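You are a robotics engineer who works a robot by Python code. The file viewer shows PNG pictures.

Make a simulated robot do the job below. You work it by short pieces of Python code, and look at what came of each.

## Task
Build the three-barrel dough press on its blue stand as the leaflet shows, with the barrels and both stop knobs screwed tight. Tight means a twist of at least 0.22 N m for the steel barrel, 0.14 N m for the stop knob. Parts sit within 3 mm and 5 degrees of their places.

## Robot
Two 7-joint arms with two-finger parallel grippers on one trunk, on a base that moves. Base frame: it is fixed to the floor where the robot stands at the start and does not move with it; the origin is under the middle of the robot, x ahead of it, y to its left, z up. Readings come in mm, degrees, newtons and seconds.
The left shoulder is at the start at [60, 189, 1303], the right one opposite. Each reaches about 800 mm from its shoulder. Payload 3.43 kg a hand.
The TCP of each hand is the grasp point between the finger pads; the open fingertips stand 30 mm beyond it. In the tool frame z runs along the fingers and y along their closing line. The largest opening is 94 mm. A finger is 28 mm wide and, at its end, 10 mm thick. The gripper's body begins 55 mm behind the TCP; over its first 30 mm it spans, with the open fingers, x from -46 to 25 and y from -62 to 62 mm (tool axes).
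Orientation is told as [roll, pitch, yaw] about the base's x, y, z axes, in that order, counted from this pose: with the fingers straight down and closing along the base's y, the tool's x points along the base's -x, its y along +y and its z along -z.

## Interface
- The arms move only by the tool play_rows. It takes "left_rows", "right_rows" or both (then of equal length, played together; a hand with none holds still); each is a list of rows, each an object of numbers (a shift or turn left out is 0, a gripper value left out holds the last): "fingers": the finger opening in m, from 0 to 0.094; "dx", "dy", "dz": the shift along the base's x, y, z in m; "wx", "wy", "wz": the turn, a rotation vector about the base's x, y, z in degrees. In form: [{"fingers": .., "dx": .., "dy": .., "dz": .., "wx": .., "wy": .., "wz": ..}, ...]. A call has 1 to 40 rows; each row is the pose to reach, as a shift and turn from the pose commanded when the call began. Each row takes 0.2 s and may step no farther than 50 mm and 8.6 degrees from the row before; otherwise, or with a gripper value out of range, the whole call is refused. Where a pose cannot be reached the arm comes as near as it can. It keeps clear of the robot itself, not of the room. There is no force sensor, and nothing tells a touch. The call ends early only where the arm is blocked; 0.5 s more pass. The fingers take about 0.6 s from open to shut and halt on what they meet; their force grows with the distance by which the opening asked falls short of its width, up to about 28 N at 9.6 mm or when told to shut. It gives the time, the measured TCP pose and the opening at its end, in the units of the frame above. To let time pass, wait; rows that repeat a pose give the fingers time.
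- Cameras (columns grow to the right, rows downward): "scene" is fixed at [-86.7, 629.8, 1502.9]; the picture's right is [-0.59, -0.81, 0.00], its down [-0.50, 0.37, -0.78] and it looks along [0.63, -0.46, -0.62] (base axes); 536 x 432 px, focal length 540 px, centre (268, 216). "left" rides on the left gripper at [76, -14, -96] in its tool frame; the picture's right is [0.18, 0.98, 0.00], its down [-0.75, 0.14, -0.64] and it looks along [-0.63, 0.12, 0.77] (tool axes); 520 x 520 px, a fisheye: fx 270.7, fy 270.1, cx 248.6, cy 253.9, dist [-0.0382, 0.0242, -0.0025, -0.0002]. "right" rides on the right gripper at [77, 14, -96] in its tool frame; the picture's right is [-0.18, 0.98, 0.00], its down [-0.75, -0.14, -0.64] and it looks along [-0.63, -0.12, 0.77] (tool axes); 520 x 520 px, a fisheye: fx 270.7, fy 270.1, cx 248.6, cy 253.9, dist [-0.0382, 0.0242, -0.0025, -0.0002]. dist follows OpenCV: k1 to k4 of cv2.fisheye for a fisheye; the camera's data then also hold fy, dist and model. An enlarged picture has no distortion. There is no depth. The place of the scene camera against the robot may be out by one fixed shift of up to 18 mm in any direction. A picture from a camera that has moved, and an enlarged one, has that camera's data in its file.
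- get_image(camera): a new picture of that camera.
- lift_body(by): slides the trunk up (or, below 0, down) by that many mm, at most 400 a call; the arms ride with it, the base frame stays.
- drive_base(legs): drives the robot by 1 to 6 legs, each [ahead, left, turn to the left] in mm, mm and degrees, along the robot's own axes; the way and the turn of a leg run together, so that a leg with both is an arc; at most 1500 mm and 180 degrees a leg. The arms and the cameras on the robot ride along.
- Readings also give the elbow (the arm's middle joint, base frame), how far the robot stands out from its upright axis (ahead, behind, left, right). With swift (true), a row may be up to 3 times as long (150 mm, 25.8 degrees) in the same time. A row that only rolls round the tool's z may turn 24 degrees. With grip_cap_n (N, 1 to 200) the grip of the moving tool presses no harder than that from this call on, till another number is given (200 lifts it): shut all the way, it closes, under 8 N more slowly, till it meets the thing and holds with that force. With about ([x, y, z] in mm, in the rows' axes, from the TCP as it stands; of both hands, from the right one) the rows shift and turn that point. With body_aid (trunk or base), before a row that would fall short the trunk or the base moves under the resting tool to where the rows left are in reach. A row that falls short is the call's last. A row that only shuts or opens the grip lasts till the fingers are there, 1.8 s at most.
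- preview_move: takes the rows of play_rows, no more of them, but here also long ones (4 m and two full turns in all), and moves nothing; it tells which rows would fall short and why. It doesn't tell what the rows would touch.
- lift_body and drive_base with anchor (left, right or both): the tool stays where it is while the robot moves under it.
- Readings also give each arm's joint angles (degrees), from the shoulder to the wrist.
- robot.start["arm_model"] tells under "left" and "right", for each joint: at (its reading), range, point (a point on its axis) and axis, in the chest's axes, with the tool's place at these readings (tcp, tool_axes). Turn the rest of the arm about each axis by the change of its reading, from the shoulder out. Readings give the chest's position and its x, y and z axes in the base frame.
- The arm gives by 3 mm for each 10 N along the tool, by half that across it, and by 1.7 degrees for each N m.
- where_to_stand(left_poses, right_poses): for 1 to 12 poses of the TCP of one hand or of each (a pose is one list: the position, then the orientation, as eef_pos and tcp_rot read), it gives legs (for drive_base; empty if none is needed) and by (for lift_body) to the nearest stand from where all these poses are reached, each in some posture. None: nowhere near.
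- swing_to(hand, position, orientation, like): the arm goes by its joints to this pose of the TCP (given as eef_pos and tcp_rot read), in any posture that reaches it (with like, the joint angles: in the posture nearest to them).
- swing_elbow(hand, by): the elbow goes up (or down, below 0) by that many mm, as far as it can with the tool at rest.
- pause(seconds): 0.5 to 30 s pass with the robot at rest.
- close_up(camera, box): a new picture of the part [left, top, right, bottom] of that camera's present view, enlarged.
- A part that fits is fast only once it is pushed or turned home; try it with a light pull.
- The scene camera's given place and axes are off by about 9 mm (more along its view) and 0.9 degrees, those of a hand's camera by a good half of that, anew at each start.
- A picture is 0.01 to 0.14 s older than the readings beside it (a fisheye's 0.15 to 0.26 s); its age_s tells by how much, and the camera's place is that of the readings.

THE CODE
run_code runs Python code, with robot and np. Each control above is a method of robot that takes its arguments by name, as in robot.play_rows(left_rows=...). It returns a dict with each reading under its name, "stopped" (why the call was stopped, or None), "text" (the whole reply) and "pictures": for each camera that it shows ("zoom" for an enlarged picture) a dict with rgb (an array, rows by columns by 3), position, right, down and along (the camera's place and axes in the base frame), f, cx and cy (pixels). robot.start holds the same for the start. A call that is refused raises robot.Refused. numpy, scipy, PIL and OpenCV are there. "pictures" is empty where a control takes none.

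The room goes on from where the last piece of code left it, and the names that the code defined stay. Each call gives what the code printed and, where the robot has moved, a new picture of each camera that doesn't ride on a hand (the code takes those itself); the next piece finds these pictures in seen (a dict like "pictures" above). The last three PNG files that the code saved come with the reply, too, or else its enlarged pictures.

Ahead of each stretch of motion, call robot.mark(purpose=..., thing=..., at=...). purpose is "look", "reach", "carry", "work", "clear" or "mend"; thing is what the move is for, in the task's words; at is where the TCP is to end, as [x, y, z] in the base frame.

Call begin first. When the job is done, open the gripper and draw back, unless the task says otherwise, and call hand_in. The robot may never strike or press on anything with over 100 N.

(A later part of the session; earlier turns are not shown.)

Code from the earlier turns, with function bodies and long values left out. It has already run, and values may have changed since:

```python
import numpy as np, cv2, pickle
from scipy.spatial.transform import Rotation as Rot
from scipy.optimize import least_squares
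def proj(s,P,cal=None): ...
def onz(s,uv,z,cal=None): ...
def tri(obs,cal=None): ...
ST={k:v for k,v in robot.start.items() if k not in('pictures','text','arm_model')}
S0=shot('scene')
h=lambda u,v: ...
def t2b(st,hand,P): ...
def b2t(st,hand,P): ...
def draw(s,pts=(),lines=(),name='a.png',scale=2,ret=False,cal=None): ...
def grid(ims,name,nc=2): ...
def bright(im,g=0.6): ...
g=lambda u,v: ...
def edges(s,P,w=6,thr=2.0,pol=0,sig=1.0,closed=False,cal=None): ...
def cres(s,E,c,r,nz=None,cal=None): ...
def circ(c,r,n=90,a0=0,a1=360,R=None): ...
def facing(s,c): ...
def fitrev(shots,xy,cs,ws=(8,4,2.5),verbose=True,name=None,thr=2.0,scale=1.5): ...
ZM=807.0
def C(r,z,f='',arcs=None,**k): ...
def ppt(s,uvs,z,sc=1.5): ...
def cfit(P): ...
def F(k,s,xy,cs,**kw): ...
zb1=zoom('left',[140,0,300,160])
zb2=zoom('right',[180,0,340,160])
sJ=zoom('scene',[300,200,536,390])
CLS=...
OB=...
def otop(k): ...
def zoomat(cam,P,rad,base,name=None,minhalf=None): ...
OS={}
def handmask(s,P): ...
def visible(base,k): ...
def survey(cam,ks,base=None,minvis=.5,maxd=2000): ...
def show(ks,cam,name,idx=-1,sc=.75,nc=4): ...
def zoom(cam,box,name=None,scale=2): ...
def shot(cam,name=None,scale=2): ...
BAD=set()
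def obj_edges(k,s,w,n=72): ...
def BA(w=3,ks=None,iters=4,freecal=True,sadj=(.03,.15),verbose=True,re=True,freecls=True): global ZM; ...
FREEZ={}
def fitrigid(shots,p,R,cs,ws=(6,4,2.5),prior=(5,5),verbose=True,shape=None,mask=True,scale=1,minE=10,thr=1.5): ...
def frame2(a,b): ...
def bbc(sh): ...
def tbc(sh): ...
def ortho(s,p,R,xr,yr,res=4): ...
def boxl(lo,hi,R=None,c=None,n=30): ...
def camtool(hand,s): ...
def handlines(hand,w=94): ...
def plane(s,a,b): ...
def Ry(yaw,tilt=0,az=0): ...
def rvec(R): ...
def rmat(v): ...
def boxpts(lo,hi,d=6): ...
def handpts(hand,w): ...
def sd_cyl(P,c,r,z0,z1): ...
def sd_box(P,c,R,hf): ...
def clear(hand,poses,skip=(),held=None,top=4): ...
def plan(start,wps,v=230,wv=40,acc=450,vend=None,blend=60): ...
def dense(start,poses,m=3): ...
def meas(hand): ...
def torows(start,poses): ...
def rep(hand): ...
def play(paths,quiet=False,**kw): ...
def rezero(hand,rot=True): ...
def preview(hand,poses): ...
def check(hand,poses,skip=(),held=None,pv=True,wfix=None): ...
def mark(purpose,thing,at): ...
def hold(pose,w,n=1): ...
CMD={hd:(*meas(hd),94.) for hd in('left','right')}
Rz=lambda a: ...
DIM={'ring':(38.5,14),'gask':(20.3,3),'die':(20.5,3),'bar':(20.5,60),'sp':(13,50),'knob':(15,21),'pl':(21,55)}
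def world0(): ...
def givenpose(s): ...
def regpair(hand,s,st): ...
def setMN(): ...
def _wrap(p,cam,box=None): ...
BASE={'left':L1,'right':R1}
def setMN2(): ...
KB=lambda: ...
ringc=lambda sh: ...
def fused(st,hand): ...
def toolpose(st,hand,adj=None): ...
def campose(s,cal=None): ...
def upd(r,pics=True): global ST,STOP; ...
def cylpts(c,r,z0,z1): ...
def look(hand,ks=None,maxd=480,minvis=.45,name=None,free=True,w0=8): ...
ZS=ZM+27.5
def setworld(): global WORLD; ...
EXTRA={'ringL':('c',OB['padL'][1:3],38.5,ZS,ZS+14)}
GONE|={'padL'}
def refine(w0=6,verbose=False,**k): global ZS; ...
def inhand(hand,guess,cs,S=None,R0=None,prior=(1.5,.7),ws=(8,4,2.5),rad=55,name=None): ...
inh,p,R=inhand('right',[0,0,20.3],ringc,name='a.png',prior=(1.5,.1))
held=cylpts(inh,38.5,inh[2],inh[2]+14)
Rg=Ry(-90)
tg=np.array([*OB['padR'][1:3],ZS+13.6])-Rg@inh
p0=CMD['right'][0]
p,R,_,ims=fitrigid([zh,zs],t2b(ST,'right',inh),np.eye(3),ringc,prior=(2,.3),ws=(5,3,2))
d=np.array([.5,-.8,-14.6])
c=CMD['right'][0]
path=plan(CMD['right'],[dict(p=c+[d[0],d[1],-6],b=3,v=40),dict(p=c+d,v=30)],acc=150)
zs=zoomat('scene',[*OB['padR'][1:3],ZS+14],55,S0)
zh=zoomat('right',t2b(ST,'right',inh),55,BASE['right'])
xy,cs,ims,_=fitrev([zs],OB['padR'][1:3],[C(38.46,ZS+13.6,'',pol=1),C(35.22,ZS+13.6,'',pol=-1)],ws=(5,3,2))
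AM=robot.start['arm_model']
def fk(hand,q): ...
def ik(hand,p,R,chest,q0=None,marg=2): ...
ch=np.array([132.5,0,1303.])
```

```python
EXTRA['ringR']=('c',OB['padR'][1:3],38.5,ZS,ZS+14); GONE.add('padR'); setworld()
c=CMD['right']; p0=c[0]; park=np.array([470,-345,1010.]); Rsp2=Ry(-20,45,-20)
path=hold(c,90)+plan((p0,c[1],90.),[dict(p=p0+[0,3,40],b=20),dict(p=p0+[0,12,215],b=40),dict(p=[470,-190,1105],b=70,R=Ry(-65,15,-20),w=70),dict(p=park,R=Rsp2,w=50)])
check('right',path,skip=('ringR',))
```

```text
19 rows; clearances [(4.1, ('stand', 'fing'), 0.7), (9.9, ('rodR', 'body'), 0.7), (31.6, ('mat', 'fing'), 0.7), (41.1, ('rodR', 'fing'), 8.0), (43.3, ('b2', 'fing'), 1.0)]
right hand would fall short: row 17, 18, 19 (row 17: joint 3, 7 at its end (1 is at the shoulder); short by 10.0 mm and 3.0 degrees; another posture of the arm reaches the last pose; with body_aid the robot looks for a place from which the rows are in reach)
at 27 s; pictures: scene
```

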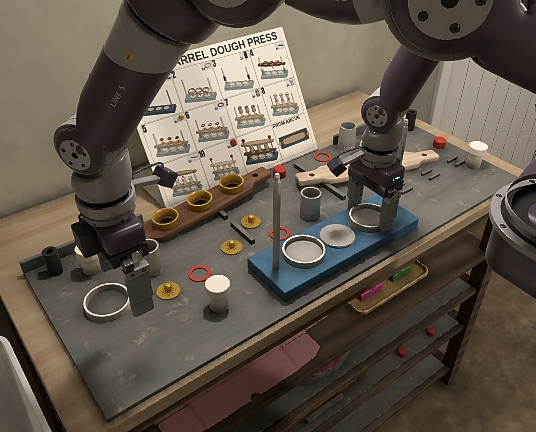

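```python
def shoulder(hand):
    c=np.array(ST['chest position']); A=np.array(ST['chest axes']); return c+A[0]*58.4+A[1]*(188.6 if hand=='left' else -189.1)
def azim(hand,p): d=np.asarray(p,float)-shoulder(hand); return np.degrees(np.arctan2(d[1],d[0]))
def Rin(hand,p,yaw,tilt): return Ry(yaw,tilt,azim(hand,p))
def inplane(hand,path,i0=0,i1=None):
    """re-aim the lean of each pose into the arm's vertical plane"""
    out=list(path)
    for i in range(i0,len(path) if i1 is None else i1):
        p,R,w=path[i]; z=R[:,2]; a=np.radians(azim(hand,p)); n=np.array([-np.sin(a),np.cos(a),0]); z2=z-n*(n@z); z2/=np.linalg.norm(z2)
        out[i]=(p,Rot.from_rotvec(np.cross(z,z2)).as_matrix()@R,w)
    return out
def joints(hand,path,every=1):
    q=ST[hand+'_joint angles']; out=[]; ch=np.array(ST['chest position'])
    for i,(p,R,w) in enumerate(dense(CMD[hand],path,2)):
        q,e=ik(hand,p,R,ch,q,marg=0)
        if i%2==1 and ((i//2)%every==0 or i//2==len(path)-1): out.append((i//2,q.astype(int).tolist(),e))
    for o in out: print(o)
park=np.array([470,-345,1010.])
path=hold(c,90)+plan((p0,c[1],90.),[dict(p=p0+[0,3,40],b=20),dict(p=p0+[0,12,215],b=40),dict(p=[470,-190,1105],b=70,R=Ry(-65,8,0),w=70),dict(p=park,R=Rin('right',park,-21,45),w=50)])
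path=inplane('right',path,7)
joints('right',path,2); check('right',path,skip=('ringR',))
```

```text
(0, [-21, 71, 21, 65, 0, 22, 111], 0.0)
(2, [-22, 65, 21, 70, 0, 23, 112], 0.0)
(4, [-22, 52, 20, 80, 0, 28, 112], 0.0)
(6, [-22, 41, 17, 86, 0, 36, 111], 0.0)
(8, [-13, 32, 20, 95, 0, 30, 91], 0.0)
(10, [-2, 27, 23, 100, 0, 22, 68], 0.0)
(12, [6, 26, 27, 104, 0, 8, 49], 0.0)
(14, [11, 27, 32, 106, 0, -11, 30], 0.0)
(16, [17, 31, 38, 105, 0, -30, 13], 0.0)
(18, [21, 36, 42, 101, 0, -43, 1], 0.0)
(19, [21, 37, 42, 101, 0, -45, 0], 0.0)
20 rows; clearances [(4.1, ('stand', 'fing'), 0.7), (9.9, ('rodR', 'body'), 0.7), (31.6, ('mat', 'fing'), 0.7), (42.2, ('rodR', 'fing'), 8.0), (43.3, ('b2', 'fing'), 1.3)]
every row is in reach
at 27 s; pictures: scene
```

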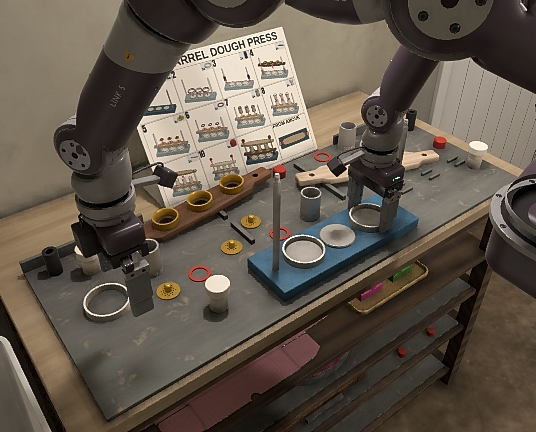

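```python
mark('clear','white ring',park); play({'right':path})
zs=zoomat('scene',[*OB['padM'][1:3],ZS+14],130,S0,'a.png')
for k in('padL','padR'):
    z=zoomat('scene',[*OB[k][1:3],ZS+14],50,S0); fitrev([z],OB[k][1:3],[C(38.46,ZS+13.6,'',pol=1),C(35.22,ZS+13.6,'',pol=-1)],ws=(5,3,2)); print(OB[k])
for hd in('left','right'):
    p,R,w=CMD[hd]; print(hd,clear(hd,[(p+[x,0,0],R,w) for x in range(0,160,15)]))
mark('reach','white ring',CMD['left'][0]+[145,0,0])
r=robot.drive_base(legs=[[145,0,0]]); upd(r); print(r['text'])
```

```text
right t 31.7 pos [ 469.09 -344.23 1011.85] rpy [0.2, -44.8, -21.1] w 50.3 err [-0.91  0.77  1.85] [0.16 0.08 0.01] j [21.1, 26.4, 58.3, 90.1, -0.3, -39.8, 0.3] chest [2.0, -0.2, 1301.0]
xy [469.82 140.77] [(38.46, np.float64(850.29)), (35.22, np.float64(850.29))] med 0.12 n 240
['pad', np.float64(469.01478074555894), np.float64(140.62812530460712)]
xy [473.02 -24.66] [(38.46, np.float64(850.29)), (35.22, np.float64(850.29))] med 0.13 n 240
['pad', np.float64(472.49435951753014), np.float64(-23.338590079786243)]
left [(615.2, ('other', 'cam'), 0), (673.3, ('other', 'body'), 0), (708.0, ('other', 'fing'), 0)]
right [(599.3, ('other', 'body'), 10), (620.8, ('other', 'cam'), 8), (649.4, ('other', 'fing'), 2)]
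t: 33.8
left_eef_pos: [600.4, 470.0, 985.6]
left_tcp_rot: [-0.3, 0.3, 90.2]
left_width: 93.3
left_joint angles: [35.5, 60.4, 12.5, 72.1, 0.9, 34.8, 53.9]
left_elbow: [448.2, 362.7, 1392.5]
right_eef_pos: [611.3, -344.4, 1011.0]
right_tcp_rot: [0.3, -44.8, -21.1]
right_width: 50.3
right_joint angles: [21.1, 26.4, 58.3, 90.2, -0.2, -39.8, 0.3]
right_elbow: [420.7, -269.0, 1422.5]
trunk travel left (down, up): [-873.0, 117.0]
robot x, y, heading: [143.4, 1.1, 0.0]
stands out: [519.0, 246.0, 523.0, 389.0]
chest position: [144.9, 0.6, 1301.3]
chest axes: [[1.0, 0.0014, -0.0017], [-0.0014, 1.0, -0.0005], [0.0017, 0.0005, 1.0]]
at 34 s; pictures: scene, a.png
```

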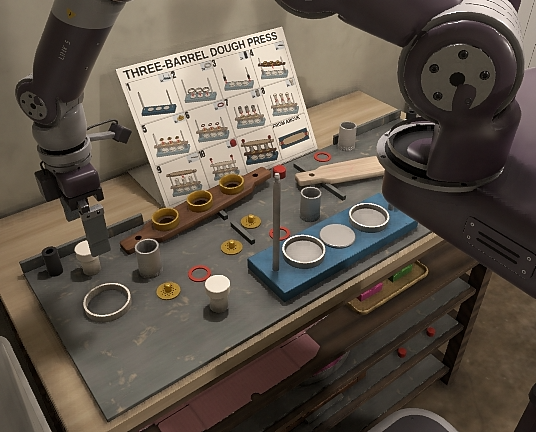

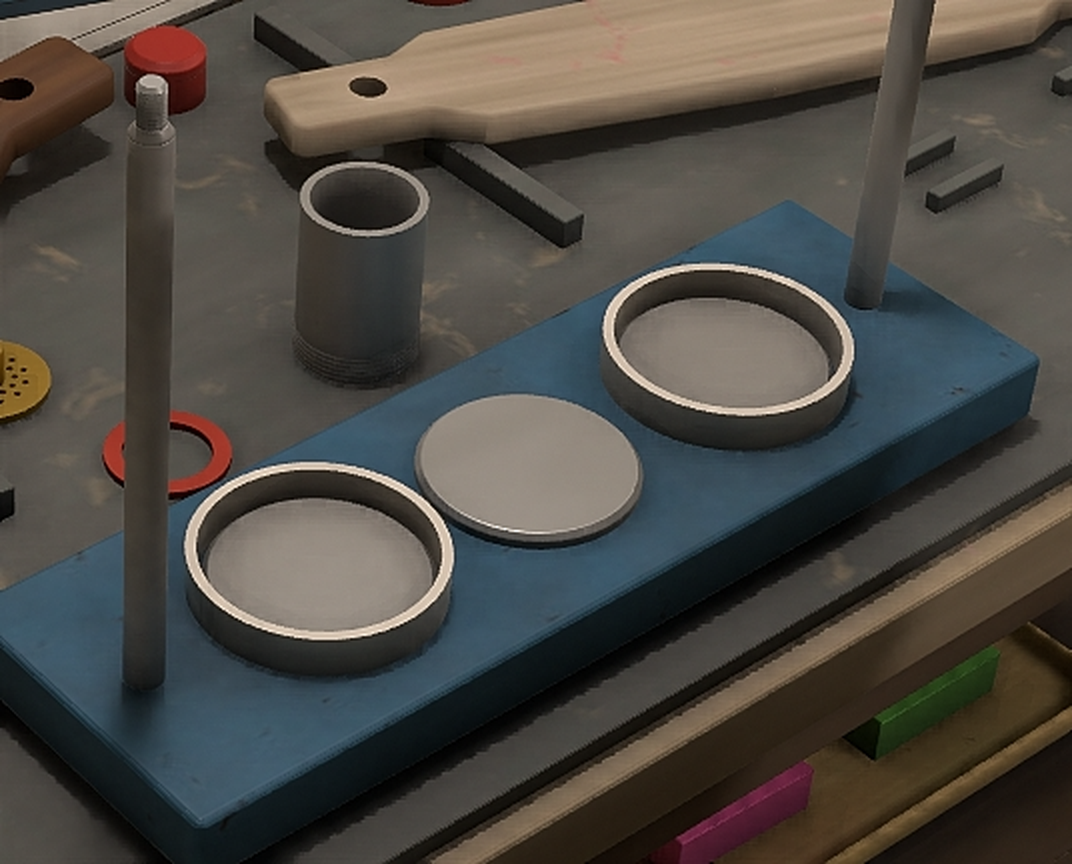

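```python
CMD['left']=(meas('left')[0],CMD['left'][1],94.); CMD['right']=(meas('right')[0],CMD['right'][1],50.)
OB['ringL']=['ring',469.8,140.8,27.5]; OB['ringR']=['ring',473.0,-24.7,27.5]; FREEZ['ringL']=FREEZ['ringR']=.3
print(survey('scene',['ringL','ringR'],S0))
_w0=world0
def world0():
    W=_w0()
    for k,o in OB.items():
        if len(o)>3 and o[0] in DIM: W[k]=('c',o[1:3],DIM[o[0]][0],ZM+o[3],ZM+o[3]+DIM[o[0]][1])
    return W
EXTRA={}
gl=look('left'); gr=look('right')
show(gl,'left','a.png',sc=.6,nc=5); show(gr,'right','b.png',sc=.6,nc=5)
refine(8,verbose=True)
```

```text
['ringL', 'ringR']
seen ['ring2', 'd1', 'b1', 'sp1']
seen ['b3', 'sp2']
left [-0.18 -0.3   0.41  0.37 -1.66 -0.18] +- [0.04 0.04 0.04 0.17 0.26 0.41] bias -0.29
right [0.41 0.5  0.11 3.53 0.34 4.98] +- [0.05 0.04 0.04 0.17 0.27 0.37] bias -0.21
scene [ 0.74 -0.07 -0.18  5.27  4.32 12.65] +- [0.02 0.03 0.02 0.54 0.55 0.56] bias -0.1
ZM 809.67 [0.47] fg [13.65 47.91 30.19]
{'ring': [[38.46, 13.49], [35.21, 13.49]], 'gask': [[20.16, 2.67], [14.44, 2.67]], 'die': [[20.43, 3.33]], 'bar': [[20.4, 59.54], [17.48, 59.54]], 'sp': [[12.97, 49.21]], 'pad': [[32.42, 32.47]], 'knob': [[11.9, 20.8]], 'rod': [[2.94, 226.67]], 'pl': [[20.26, 54.34]]}
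{'ring1': [467.11, 435.44], 'ring2': [586.23, 470.02], 'ring3': [478.8, -245.05], 'g1': [560.35, 306.94], 'g2': [566.7, 121.51], 'g3': [736.55, -133.84], 'd1': [553.45, 373.19], 'd2': [586.08, 221.28], 'd3': [629.1, 147.5], 'b1': [618.84, 374.31], 'b2': [576.29, 37.08], 'b3': [739.7, -212.71], 'sp1': [718.94, 515.5], 'sp2': [713.38, -408.42], 'padL': [468.71, 140.55], 'padM': [470.44, 58.66], 'padR': [472.16, -23.31], 'rodL': [467.43, 204.69], 'rodR': [473.66, -87.13], 'ring1g': [466.79, 435.42], 'ringL': [469.4, 140.78, 27.62], 'ringR': [472.58, -24.48, 27.59]}
median 0.13 worst [('padL', 'left', 66, 0, 72, 0.62), ('b2', 'right', 156, 0, 72, 0.56), ('b2', 'right', 156, 1, 72, 0.49), ('sp1', 'left', 176, 0, 58, 0.49), ('padM', 'left', 67, 0, 68, 0.39), ('b3', 'right', 177, 1, 72, 0.35), ('padR', 'scene', 50, 0, 72, 0.3), ('b3', 'right', 177, 0, 72, 0.28)]
ZM 809.67 adj {'left': array([ 0.  , -0.01,  0.01,  1.17, -0.36, -0.96]), 'right': array([-0.06,  0.01,  0.03,  1.19,  0.19, -0.92])} worst new [(0.35, 'b3', 'right'), (0.49, 'sp1', 'left')]
at 34 s; pictures: a.png, b.png
```

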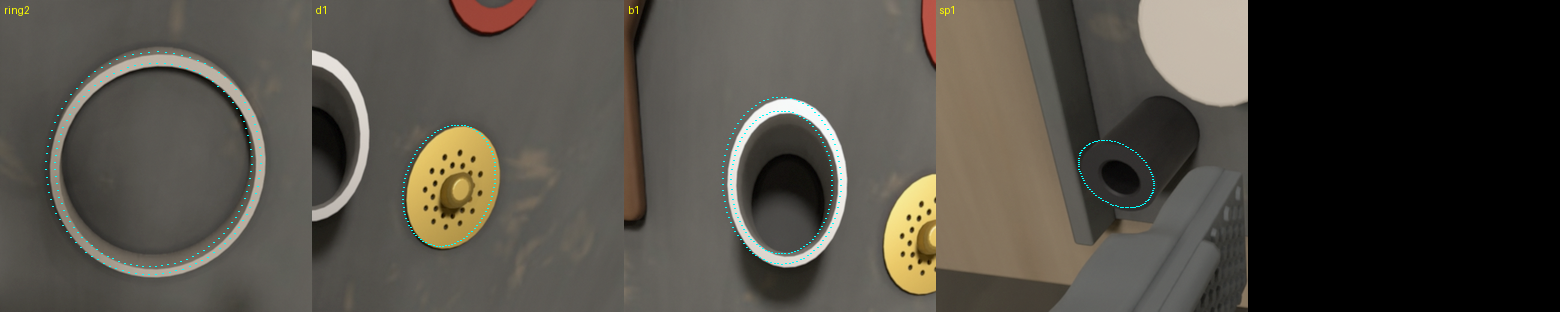

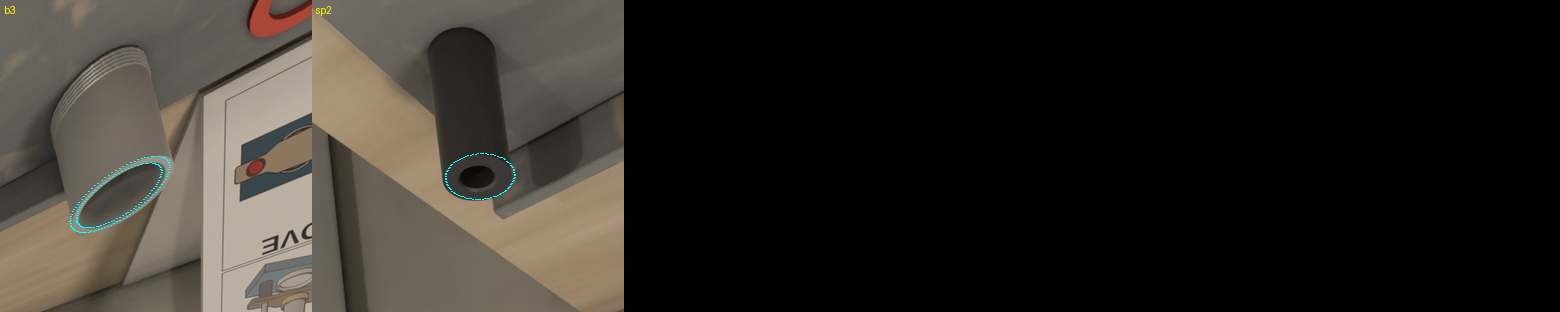

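```python
rezero('left',rot=False); tg=np.array([*OB['ring2'][1:3],ZM+4+30]); c=CMD['left'][0]
path=plan(CMD['left'],[dict(p=tg+[0,0,45],w=92,b=35),dict(p=tg,v=110,R=Ry(90))],acc=400); check('left',path,pv=False)
mark('reach','white ring',tg)
play({'left':path+hold(path[-1],66)})
inh,p,R=inhand('left',[0,0,20.8],ringc,name='a.png',prior=(1.5,.1),ws=(10,5,2.5))
GONE.add('ring2'); setworld()
held=cylpts(inh,38.5,inh[2],inh[2]+14)
Rg=Ry(90); tg=np.array([*OB['padM'][1:3],ZS+13.6])-Rg@inh; p0=CMD['left'][0]
path=plan(CMD['left'],[dict(p=p0+[0,0,100],b=60),dict(p=[600,240,965],b=90),dict(p=[570,75,960],b=70),dict(p=tg+[0,0,75],b=40,v=200),dict(p=tg+[0,0,20],v=120)])
check('left',path,held=held,wfix=76,pv=False,skip=('mat',))
```

```text
7 rows; clearances [(4.0, ('mat', 'fing'), 6.7), (7.5, ('ring2', 'fing'), 5.7), (13.2, ('pl2', 'fing'), 5.3), (41.7, ('pl2', 'body'), 6.7), (59.7, ('b1', 'body'), 6.7)]
left t 36.0 pos [586.71 469.74 842.87] rpy [-0.4, 0.5, 90.3] w 75.3 err [ 0.49 -0.28 -0.8 ] [-0.4  -0.34  0.23] j [36.4, 83.5, 12.3, 55.3, 1.0, 28.9, 52.9] chest [145.0, 0.7, 1301.3]
p [586.88 469.6  822.63] eul [ 0.   -0.01 -0.  ] shape [] sd [0.06 0.08 0.14 0.09 0.09 0.1 ]
[('l', 0, 58, 0.13), ('l', 1, 65, 0.11)]
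in hand [-0.01 -0.04 20.24]
18 rows; clearances [(7.5, ('ringL', 'held'), 17.7), (8.3, ('ringR', 'held'), 17.7), (19.6, ('stand', 'held'), 17.7), (21.2, ('pl2', 'fing'), 1.0), (23.8, ('stand', 'fing'), 17.7)]
at 36 s; pictures: scene, a.png
```

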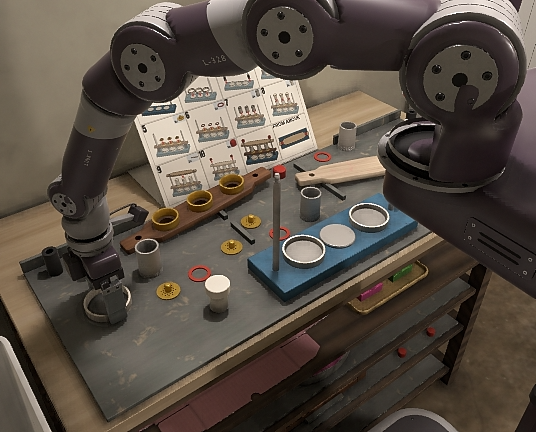

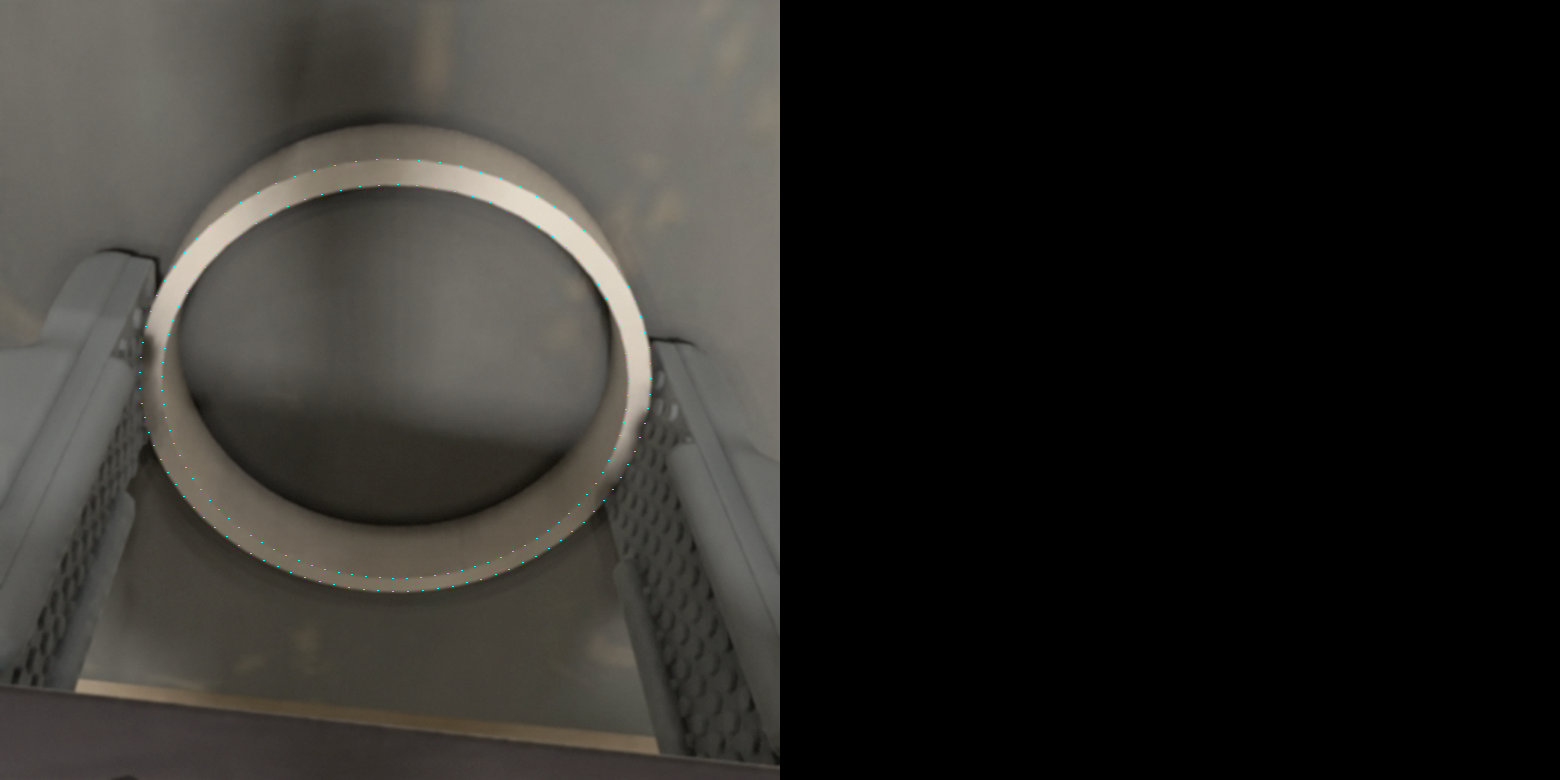

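```python
mark('carry','white ring',tg); play({'left':path})
got=look('left',['g2','d3','b2','ringL','ringR']); show(got,'left','b.png',sc=.6,nc=5)
zh=zoomat('left',t2b(ST,'left',inh),55,BASE['left']); zs=zoomat('scene',t2b(ST,'left',inh),55,S0)
for k in('ringL','ringR'):
    if k in got: BAD.add((k,OS[k][-1]['id']))
refine()
p,R,_,ims=fitrigid([zh,zs],t2b(ST,'left',inh),np.eye(3),ringc,prior=(2,.3),ws=(5,3,2)); print(b2t(ST,'left',p),inh)
grid([bright(draw(s,lines=[circ(p,r) for r,_,_ in CLS['ring']]+[circ(otop('padM'),32.4)],ret=True,scale=1.5),.8) for s in(zh,zs)],'a.png')
d=np.array([*OB['padM'][1:3],ZS+13.7-.4])-p; print(d)
```

```text
left t 40.8 pos [470.82  59.98 891.03] rpy [-0.3, 0.3, 90.2] w 75.3 err [0.42 1.33 0.02] [-0.24 -0.28  0.15] j [-25.6, 49.3, 40.8, 94.1, -1.7, -4.7, 117.5] chest [145.5, -0.2, 1300.7]
seen ['d3', 'b2', 'ringL', 'ringR']
ZM 809.46 adj {'left': array([-0.02, -0.01,  0.06, -0.56,  0.1 ,  1.17]), 'right': None} worst new [(0.2, 'd3', 'left'), (0.21, 'b2', 'left')]
p [470.34  59.8  872.37] eul [-0.05  0.06 -0.  ] shape [] sd [0.08 0.05 0.08 0.13 0.17 0.3 ]
[('l', 0, 41, 0.44), ('l', 1, 50, 0.17), ('s', 0, 45, 0.34), ('s', 1, 35, 0.14)]
[ 0.18  0.02 19.83] [-0.01 -0.04 20.24]
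[  0.2   -1.18 -22.11]
at 41 s; pictures: scene, b.png, a.png
```

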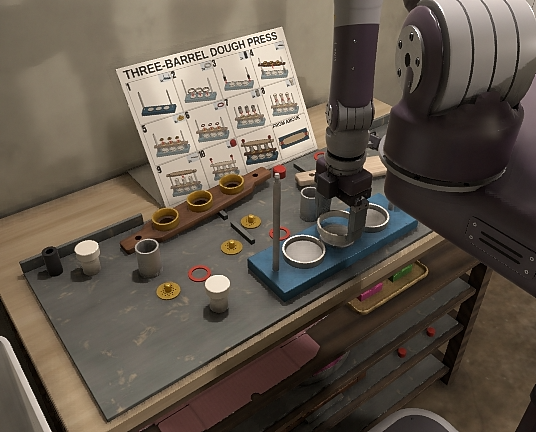

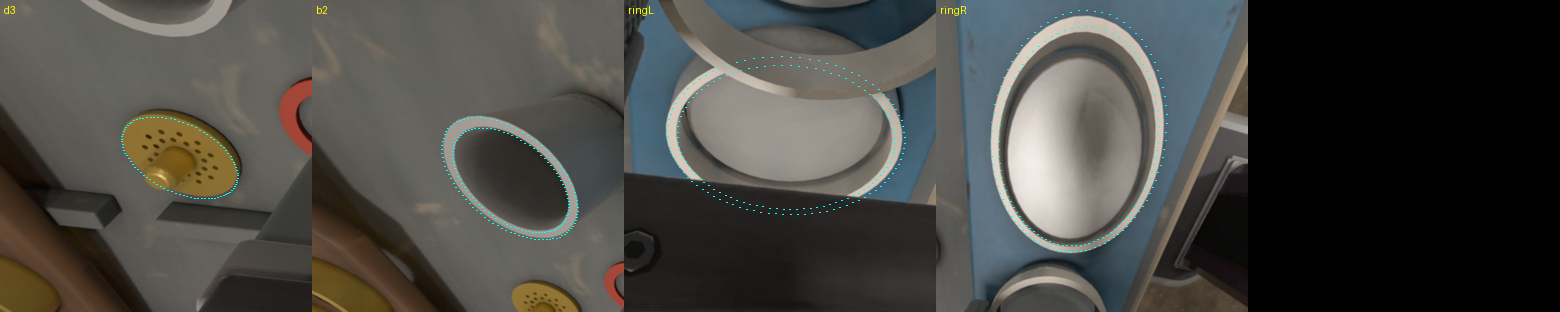

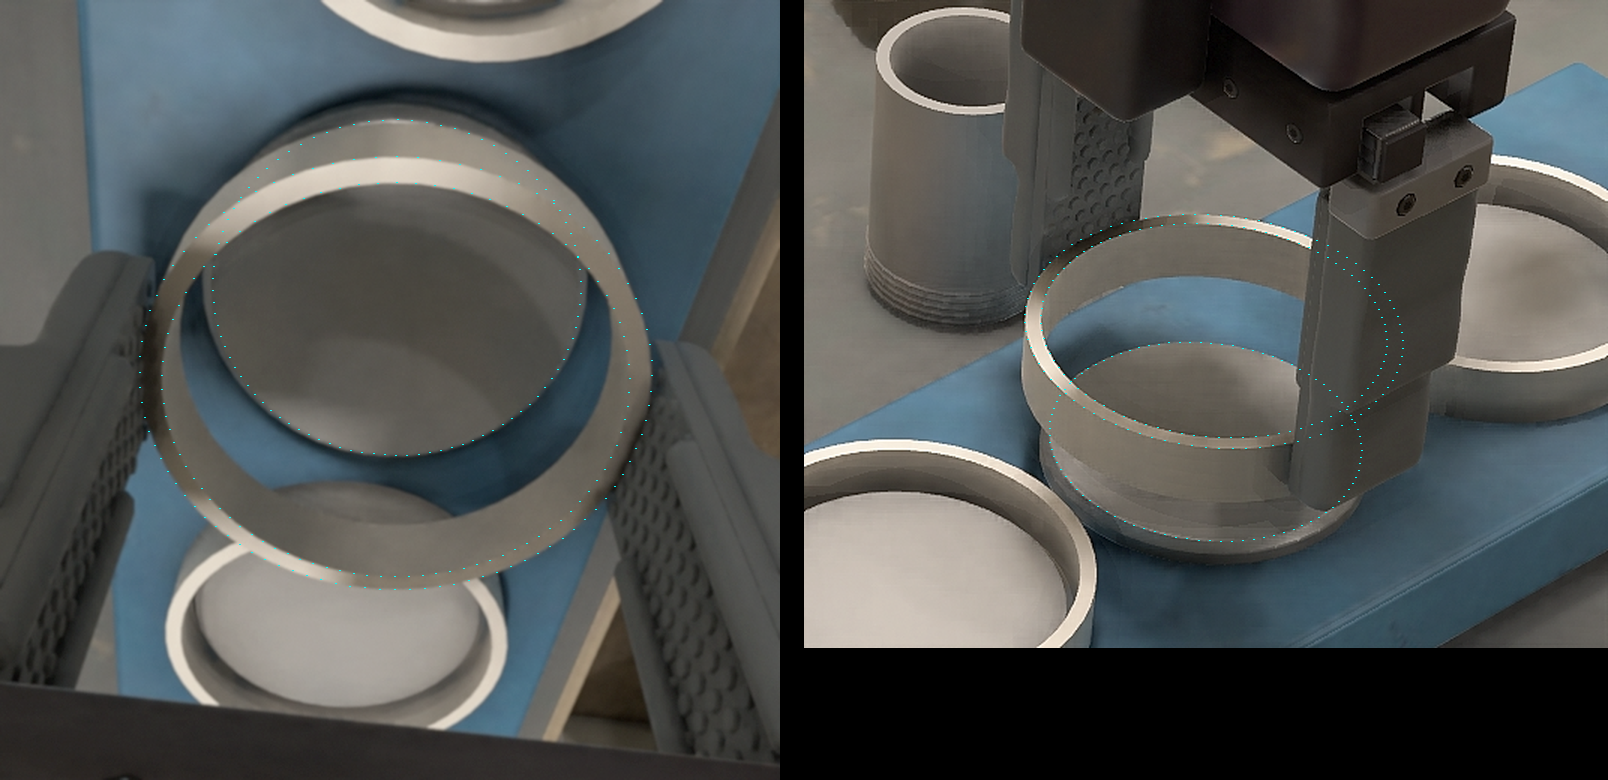

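```python
c=CMD['left'][0]; d[2]-=.3
path=plan(CMD['left'],[dict(p=c+[d[0],d[1],-10],b=4,v=50),dict(p=c+d,v=30)],acc=150)
mark('carry','white ring',c+d)
play({'left':path})
zs=zoomat('scene',[*OB['padM'][1:3],ZS+14],55,S0); zh=zoomat('left',t2b(ST,'left',inh),55,BASE['left'])
xy,cs,ims,_=fitrev([zs],OB['padM'][1:3],[C(38.46,ZS+13.6,'',pol=1),C(35.22,ZS+13.6,'',pol=-1)],ws=(5,3,2)); print(OB['padM'])
grid([bright(draw(zh,ret=True,scale=1.5),.8)]+ims,'a.png')
OB['ringM']=['ring',xy[0],xy[1],27.5]; FREEZ['ringM']=.3; GONE.add('padM'); setworld()
for az in(0,5,10,15,20,25,30):
  for th in(40,45):
    R=Ry(az,th,az); P=np.array([*OB['sp1'][1:3],ZM+39]); p_=P-R[:,2]*18
    print(az,th,ik('left',p_,R,np.array(ST['chest position']),[30,60,20,70,0,0,0]),clear('left',[(p_-R[:,2]*t,R,46) for t in(0,20,40,60)],skip=('sp1','other'),top=3))
```

```text
left t 42.1 pos [471.08  57.42 870.22] rpy [-0.3, 0.3, 90.2] w 75.3 err [ 0.48 -0.06  1.62] [-0.25 -0.33  0.21] j [-26.0, 53.7, 40.7, 90.5, -1.4, -5.3, 117.5] chest [145.1, -0.1, 1300.8]
xy [470.97  57.72] [(38.46, np.float64(850.56)), (35.22, np.float64(850.56))] med 0.1 n 138
['pad', np.float64(470.5365710193227), np.float64(58.624521195317904)]
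0 40 (array([ 41., 101.,  -4.,  48., -97., -25.,  64.]), 0.0) [(-1.4, ('pl2', 'fing'), 0), (16.6, ('fenceL', 'fing'), 0), (20.8, ('mat', 'fing'), 0)]
0 45 (array([ 42., 101.,  -2.,  48., -84., -29.,  50.]), 0.0) [(-2.6, ('pl2', 'fing'), 1), (17.7, ('fenceL', 'fing'), 0), (20.6, ('mat', 'fing'), 0)]
5 40 (array([ 40.,  99.,  -3.,  52., -86., -22.,  58.]), 0.0) [(-1.4, ('pl2', 'fing'), 0), (15.6, ('fenceL', 'fing'), 0), (20.8, ('mat', 'fing'), 0)]
5 45 (array([ 41.,  98.,   0.,  51., -72., -26.,  43.]), 0.0) [(-3.9, ('pl2', 'fing'), 0), (16.6, ('fenceL', 'fing'), 0), (20.1, ('pl2', 'body'), 0)]
10 40 (array([ 39.,  97.,  -2.,  54., -74., -19.,  50.]), 0.0) [(-1.4, ('pl2', 'fing'), 0), (13.8, ('fenceL', 'fing'), 0), (20.8, ('mat', 'fing'), 0)]
10 45 (array([ 40.,  96.,   3.,  53., -60., -24.,  35.]), 0.0) [(-3.9, ('pl2', 'fing'), 0), (14.8, ('fenceL', 'fing'), 0), (19.4, ('pl2', 'body'), 0)]
15 40 (array([ 38.,  95.,  -0.,  56., -60., -17.,  41.]), 0.0) [(-1.4, ('pl2', 'fing'), 0), (12.3, ('fenceL', 'fing'), 0), (20.8, ('mat', 'fing'), 0)]
15 45 (array([ 38.,  93.,   6.,  54., -47., -22.,  28.]), 0.0) [(-2.6, ('pl2', 'fing'), 1), (12.8, ('fenceL', 'fing'), 0), (19.4, ('pl2', 'body'), 0)]
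20 40 (array([ 36.,  93.,   3.,  56., -45., -15.,  31.]), 0.0) [(0.4, ('pl2', 'fing'), 1), (10.6, ('fenceL', 'fing'), 0), (20.8, ('mat', 'fing'), 0)]
20 45 (array([ 37.,  91.,  10.,  53., -34., -21.,  20.]), 0.0) [(-1.5, ('pl2', 'fing'), 1), (11.1, ('fenceL', 'fing'), 0), (19.4, ('pl2', 'body'), 0)]
25 40 (array([ 35.,  91.,   7.,  54., -29., -13.,  20.]), 0.0) [(3.2, ('pl2', 'fing'), 1), (9.1, ('fenceL', 'fing'), 0), (20.8, ('mat', 'fing'), 0)]
25 45 (array([ 35.,  89.,  14.,  51., -21., -20.,  13.]), 0.0) [(-0.0, ('pl2', 'fing'), 0), (9.3, ('fenceL', 'fing'), 0), (19.4, ('pl2', 'body'), 0)]
30 40 (array([ 33.,  88.,  13.,  50., -10., -11.,   8.]), 0.0) [(5.0, ('pl2', 'fing'), 0), (7.5, ('fenceL', 'fing'), 0), (20.8, ('mat', 'fing'), 0)]
30 45 (array([ 33.,  88.,  17.,  50.,  -7., -19.,   4.]), 0.0) [(1.7, ('pl2', 'fing'), 1), (7.7, ('fenceL', 'fing'), 0), (19.3, ('b1', 'cam'), 0)]
at 42 s; pictures: scene, a.png
```

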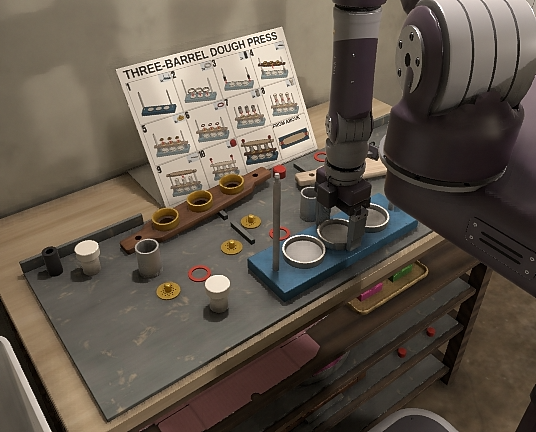

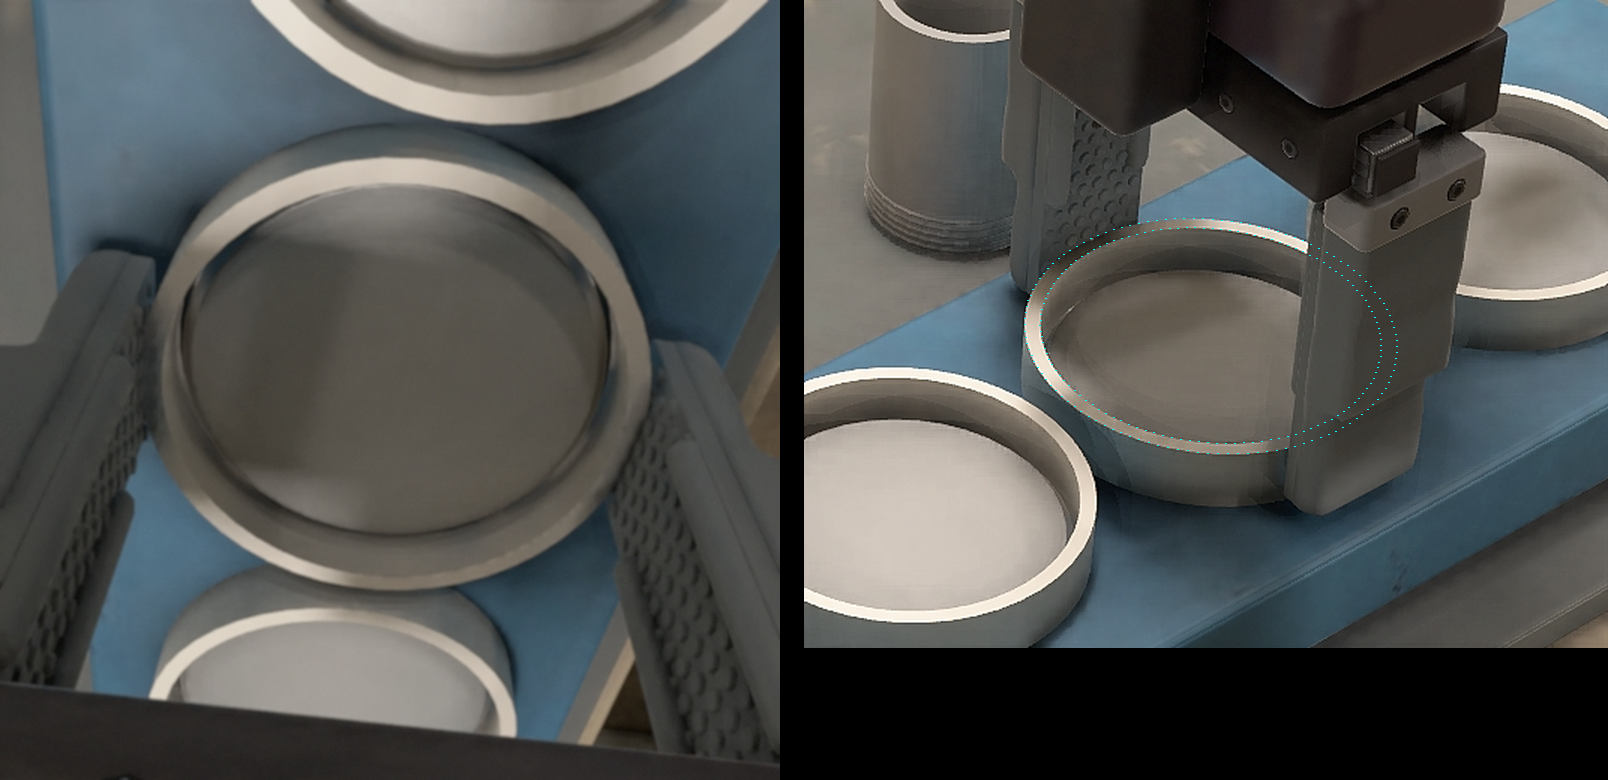

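```python
for az in(30,36,42,50,57):
  for th,gz in((42,43),(44,43)):
    R=Ry(az,th,az); P=np.array([*OB['sp1'][1:3],ZM+gz]); p_=P-R[:,2]*18
    print(az,th,gz,ik('left',p_,R,np.array(ST['chest position']),[30,60,20,70,0,0,0]),clear('left',[(p_-R[:,2]*t*.5+[0,0,t*.7],R,42) for t in(0,20,40,60)],skip=('sp1','other'),top=4))
```

```text
30 42 43 (array([ 33.,  87.,  15.,  50.,  -8., -15.,   6.]), 0.0) [(6.7, ('pl2', 'fing'), 0), (11.2, ('fenceL', 'fing'), 0), (20.6, ('b1', 'cam'), 0), (24.7, ('mat', 'fing'), 0)]
30 44 43 (array([ 33.,  87.,  17.,  50.,  -7., -18.,   5.]), 0.0) [(5.2, ('pl2', 'fing'), 0), (11.1, ('fenceL', 'fing'), 0), (19.3, ('b1', 'cam'), 0), (24.5, ('pl2', 'body'), 0)]
36 42 43 (array([ 31.,  87.,  15.,  51.,  12., -15.,  -9.]), 0.0) [(7.8, ('b1', 'cam'), 0), (8.5, ('pl2', 'fing'), 0), (9.4, ('fenceL', 'fing'), 0), (24.7, ('mat', 'fing'), 0)]
36 44 43 (array([ 31.,  87.,  16.,  51.,  11., -18.,  -7.]), 0.0) [(2.8, ('b1', 'cam'), 0), (7.2, ('pl2', 'fing'), 0), (9.3, ('fenceL', 'fing'), 0), (24.5, ('pl2', 'body'), 0)]
42 42 43 (array([ 29.,  90.,   9.,  54.,  31., -17., -21.]), 0.0) [(5.3, ('b1', 'cam'), 0), (7.8, ('fenceL', 'fing'), 0), (10.3, ('pl2', 'fing'), 0), (24.7, ('mat', 'fing'), 0)]
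42 44 43 (array([ 29.,  89.,  11.,  53.,  28., -19., -17.]), 0.0) [(-0.0, ('b1', 'cam'), 0), (7.5, ('fenceL', 'fing'), 0), (9.1, ('pl2', 'fing'), 0), (24.5, ('pl2', 'body'), 0)]
50 42 43 (array([ 27.,  93.,   3.,  56.,  54., -19., -35.]), 0.0) [(2.7, ('b1', 'cam'), 0), (5.6, ('fenceL', 'fing'), 0), (13.6, ('pl2', 'fing'), 0), (24.7, ('mat', 'fing'), 0)]
50 44 43 (array([ 27.,  93.,   5.,  55.,  49., -21., -30.]), 0.0) [(-2.0, ('b1', 'cam'), 0), (5.5, ('fenceL', 'fing'), 0), (12.0, ('pl2', 'fing'), 0), (24.5, ('pl2', 'body'), 0)]
57 42 43 (array([ 25.,  96.,  -1.,  54.,  72., -22., -46.]), 0.0) [(3.0, ('b1', 'cam'), 0), (3.9, ('fenceL', 'fing'), 0), (17.0, ('pl2', 'fing'), 0), (24.7, ('mat', 'fing'), 0)]
57 44 43 (array([ 25.,  96.,   1.,  54.,  67., -24., -41.]), 0.0) [(-2.0, ('b1', 'cam'), 0), (3.6, ('fenceL', 'fing'), 0), (15.7, ('pl2', 'fing'), 0), (24.5, ('pl2', 'body'), 0)]
at 42 s; pictures: none, as the robot has not moved
```

```python
Rsp1=Ry(32,42,32); gp=np.array([*OB['sp1'][1:3],ZM+43])-Rsp1[:,2]*18; hov=gp-Rsp1[:,2]*28+[0,0,25]
c=CMD['left']; p0=c[0]
pathA=hold(c,90)+plan((p0,c[1],90.),[dict(p=p0+[0,0,70],b=40),dict(p=[580,90,985],b=70,R=Ry(85),w=80),dict(p=[640,330,1000],b=100,R=Rin('left',[640,330,0],50,25),w=55),dict(p=hov,R=Rsp1,w=40)])
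pathA=inplane('left',pathA,4,len(pathA)-3)
joints('left',pathA,2); check('left',pathA,skip=('ringM','stand'))
```

```text
(0, [-26, 55, 40, 90, -1, -5, 117], 0.0)
(2, [-26, 48, 39, 96, -1, -3, 117], 0.0)
(4, [-21, 43, 31, 100, 0, 6, 108], 0.0)
(6, [-12, 44, 26, 95, 0, 14, 94], 0.0)
(8, [0, 41, 27, 96, 0, 5, 70], 0.0)
(10, [12, 43, 26, 97, 0, -6, 46], 0.0)
(12, [21, 49, 26, 91, 0, -13, 26], 0.0)
(14, [28, 60, 24, 78, 0, -18, 11], 0.0)
(16, [32, 72, 20, 66, 0, -20, 1], 0.0)
(17, [33, 74, 20, 64, -1, -20, 1], 0.0)
18 rows; clearances [(23.6, ('pl2', 'fing'), 16.7), (24.6, ('b2', 'fing'), 1.3), (26.1, ('rodR', 'cam'), 2.7), (26.1, ('sp1', 'fing'), 17.7), (29.1, ('mat', 'fing'), 0.0)]
every row is in reach
at 42 s; pictures: scene
```

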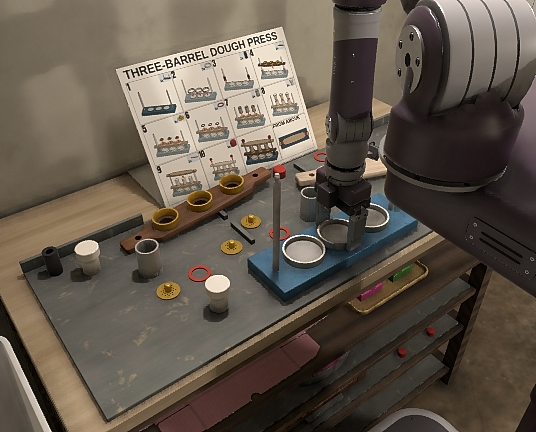

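```python
mark('clear','white ring',p0); play({'left':pathA[:1]},quiet=True)
mark('reach','black spacer',gp); play({'left':pathA[1:]})
survey('scene',['ringM'],S0)
got=look('left',['sp1'],minvis=.3); refine()
spc=lambda sh:[([0,0,0],12.97,0)]
zh=zoomat('left',otop('sp1')-[0,0,20],60,BASE['left']); zs=zoomat('scene',otop('sp1')-[0,0,0],100,S0)
grid([bright(draw(s,lines=[circ(otop('sp1'),13),circ(otop('sp1')-[0,0,49.5],13),circ(otop('pl2'),20.5)],ret=True,scale=1.5),.7) for s in(zh,zs)],'a.png')
print(meas('left')[0]-CMD['left'][0])
```

```text
left t 47.1 pos [693.32 501.21 909.27] rpy [-0.3, -41.3, 32.0] w 39.9 err [ 0.45  1.87 -2.38] [-0.53  0.37 -0.22] j [32.8, 59.7, 57.3, 28.5, -8.3, -7.1, 7.6] chest [145.2, 0.8, 1290.1]
seen ['sp1']
ZM 809.28 adj {'left': array([ 0.  , -0.01,  0.  ,  0.02,  0.3 ,  0.32]), 'right': None} worst new [(0.11, 'ringM', 'scene'), (0.83, 'sp1', 'left')]
[ 0.47  2.17 -2.06]
at 47 s; pictures: scene, a.png
```

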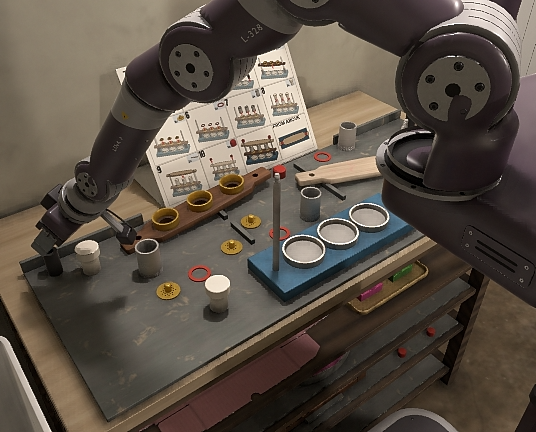

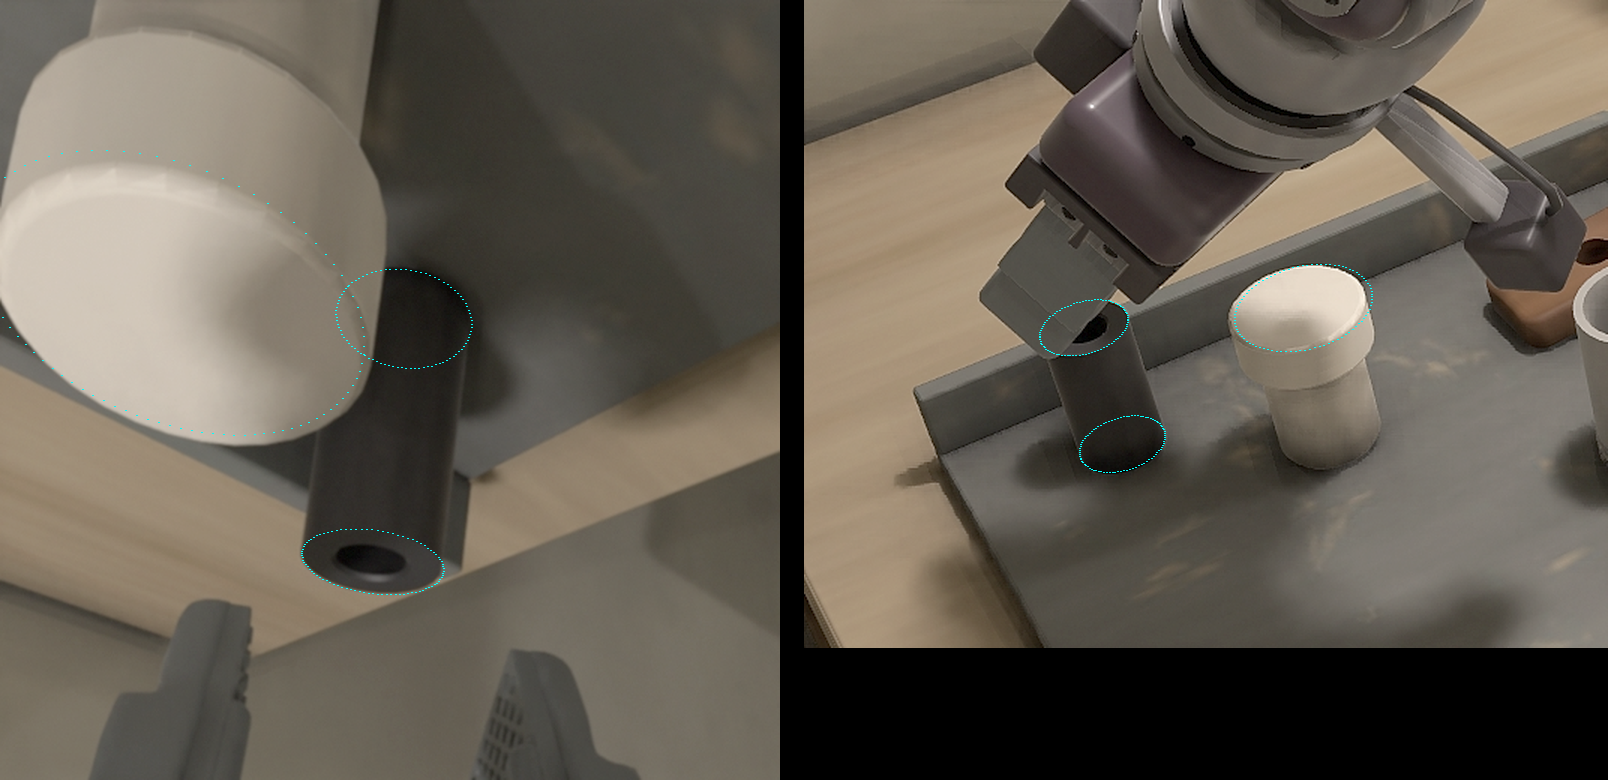

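```python
PLC=lambda z0:[C(20.6,z0+53.3,'',[(100,260)],pol=1),C(20.6,z0+41,'',[(-70,70)])]
ims=[]
for k in('pl1','pl2','pl3'):
    s=OS[k][0]; g0=onz(s,proj(s,otop(k)),ZM+54.5)
    xy,cs,im,_=fitrev([s],OB[k][1:3],[C(20.3,ZM+54.3,'',[(95,265)],pol=1),C(20.6,ZM+41,'z',[(-70,70)])],ws=(8,5,3,2),scale=1); OB[k][1:3]=list(xy); ims+=im
for k in('k1','k2'):
    s=OS[k][-1 if k=='k1' else 0]
    xy,cs,im,_=fitrev([s],OB[k][1:3],[C(15,ZM+17.7,'z',[(95,130),(230,265)]),C(15,ZM,'',[(-70,70)])],ws=(6,4,2),scale=1); OB[k][1:3]=list(xy); ims+=im
grid(ims,'a.png',3); setworld()
rezero('left',rot=False); gp=np.array([*OB['sp1'][1:3],ZM+43])-Rsp1[:,2]*18
path=plan(CMD['left'],[dict(p=gp-Rsp1[:,2]*6+[0,0,14],b=15,v=100),dict(p=gp,v=60)],acc=250); check('left',path)
```

```text
xy [472.97 319.55] [(20.3, np.float64(863.58)), (20.6, np.float64(848.5))] med 0.17 n 100
xy [683.31 460.24] [(20.3, np.float64(863.58)), (20.6, np.float64(848.7))] med 0.25 n 102
xy [ 502.71 -396.33] [(20.3, np.float64(863.58)), (20.6, np.float64(848.81))] med 0.28 n 98
xy [733.75  -2.19] [(15, np.float64(826.7)), (15, np.float64(809.28))] med 0.15 n 64
xy [ 608.8  -402.01] [(15, np.float64(826.86)), (15, np.float64(809.28))] med 0.09 n 68
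5 rows; clearances [(6.4, ('pl2', 'fing'), 4.7), (6.8, ('sp1', 'fing'), 2.3), (10.9, ('fenceL', 'fing'), 4.7), (15.4, ('b1', 'cam'), 4.7), (24.7, ('mat', 'fing'), 4.7)]
every row is in reach
at 47 s; pictures: scene, a.png
```

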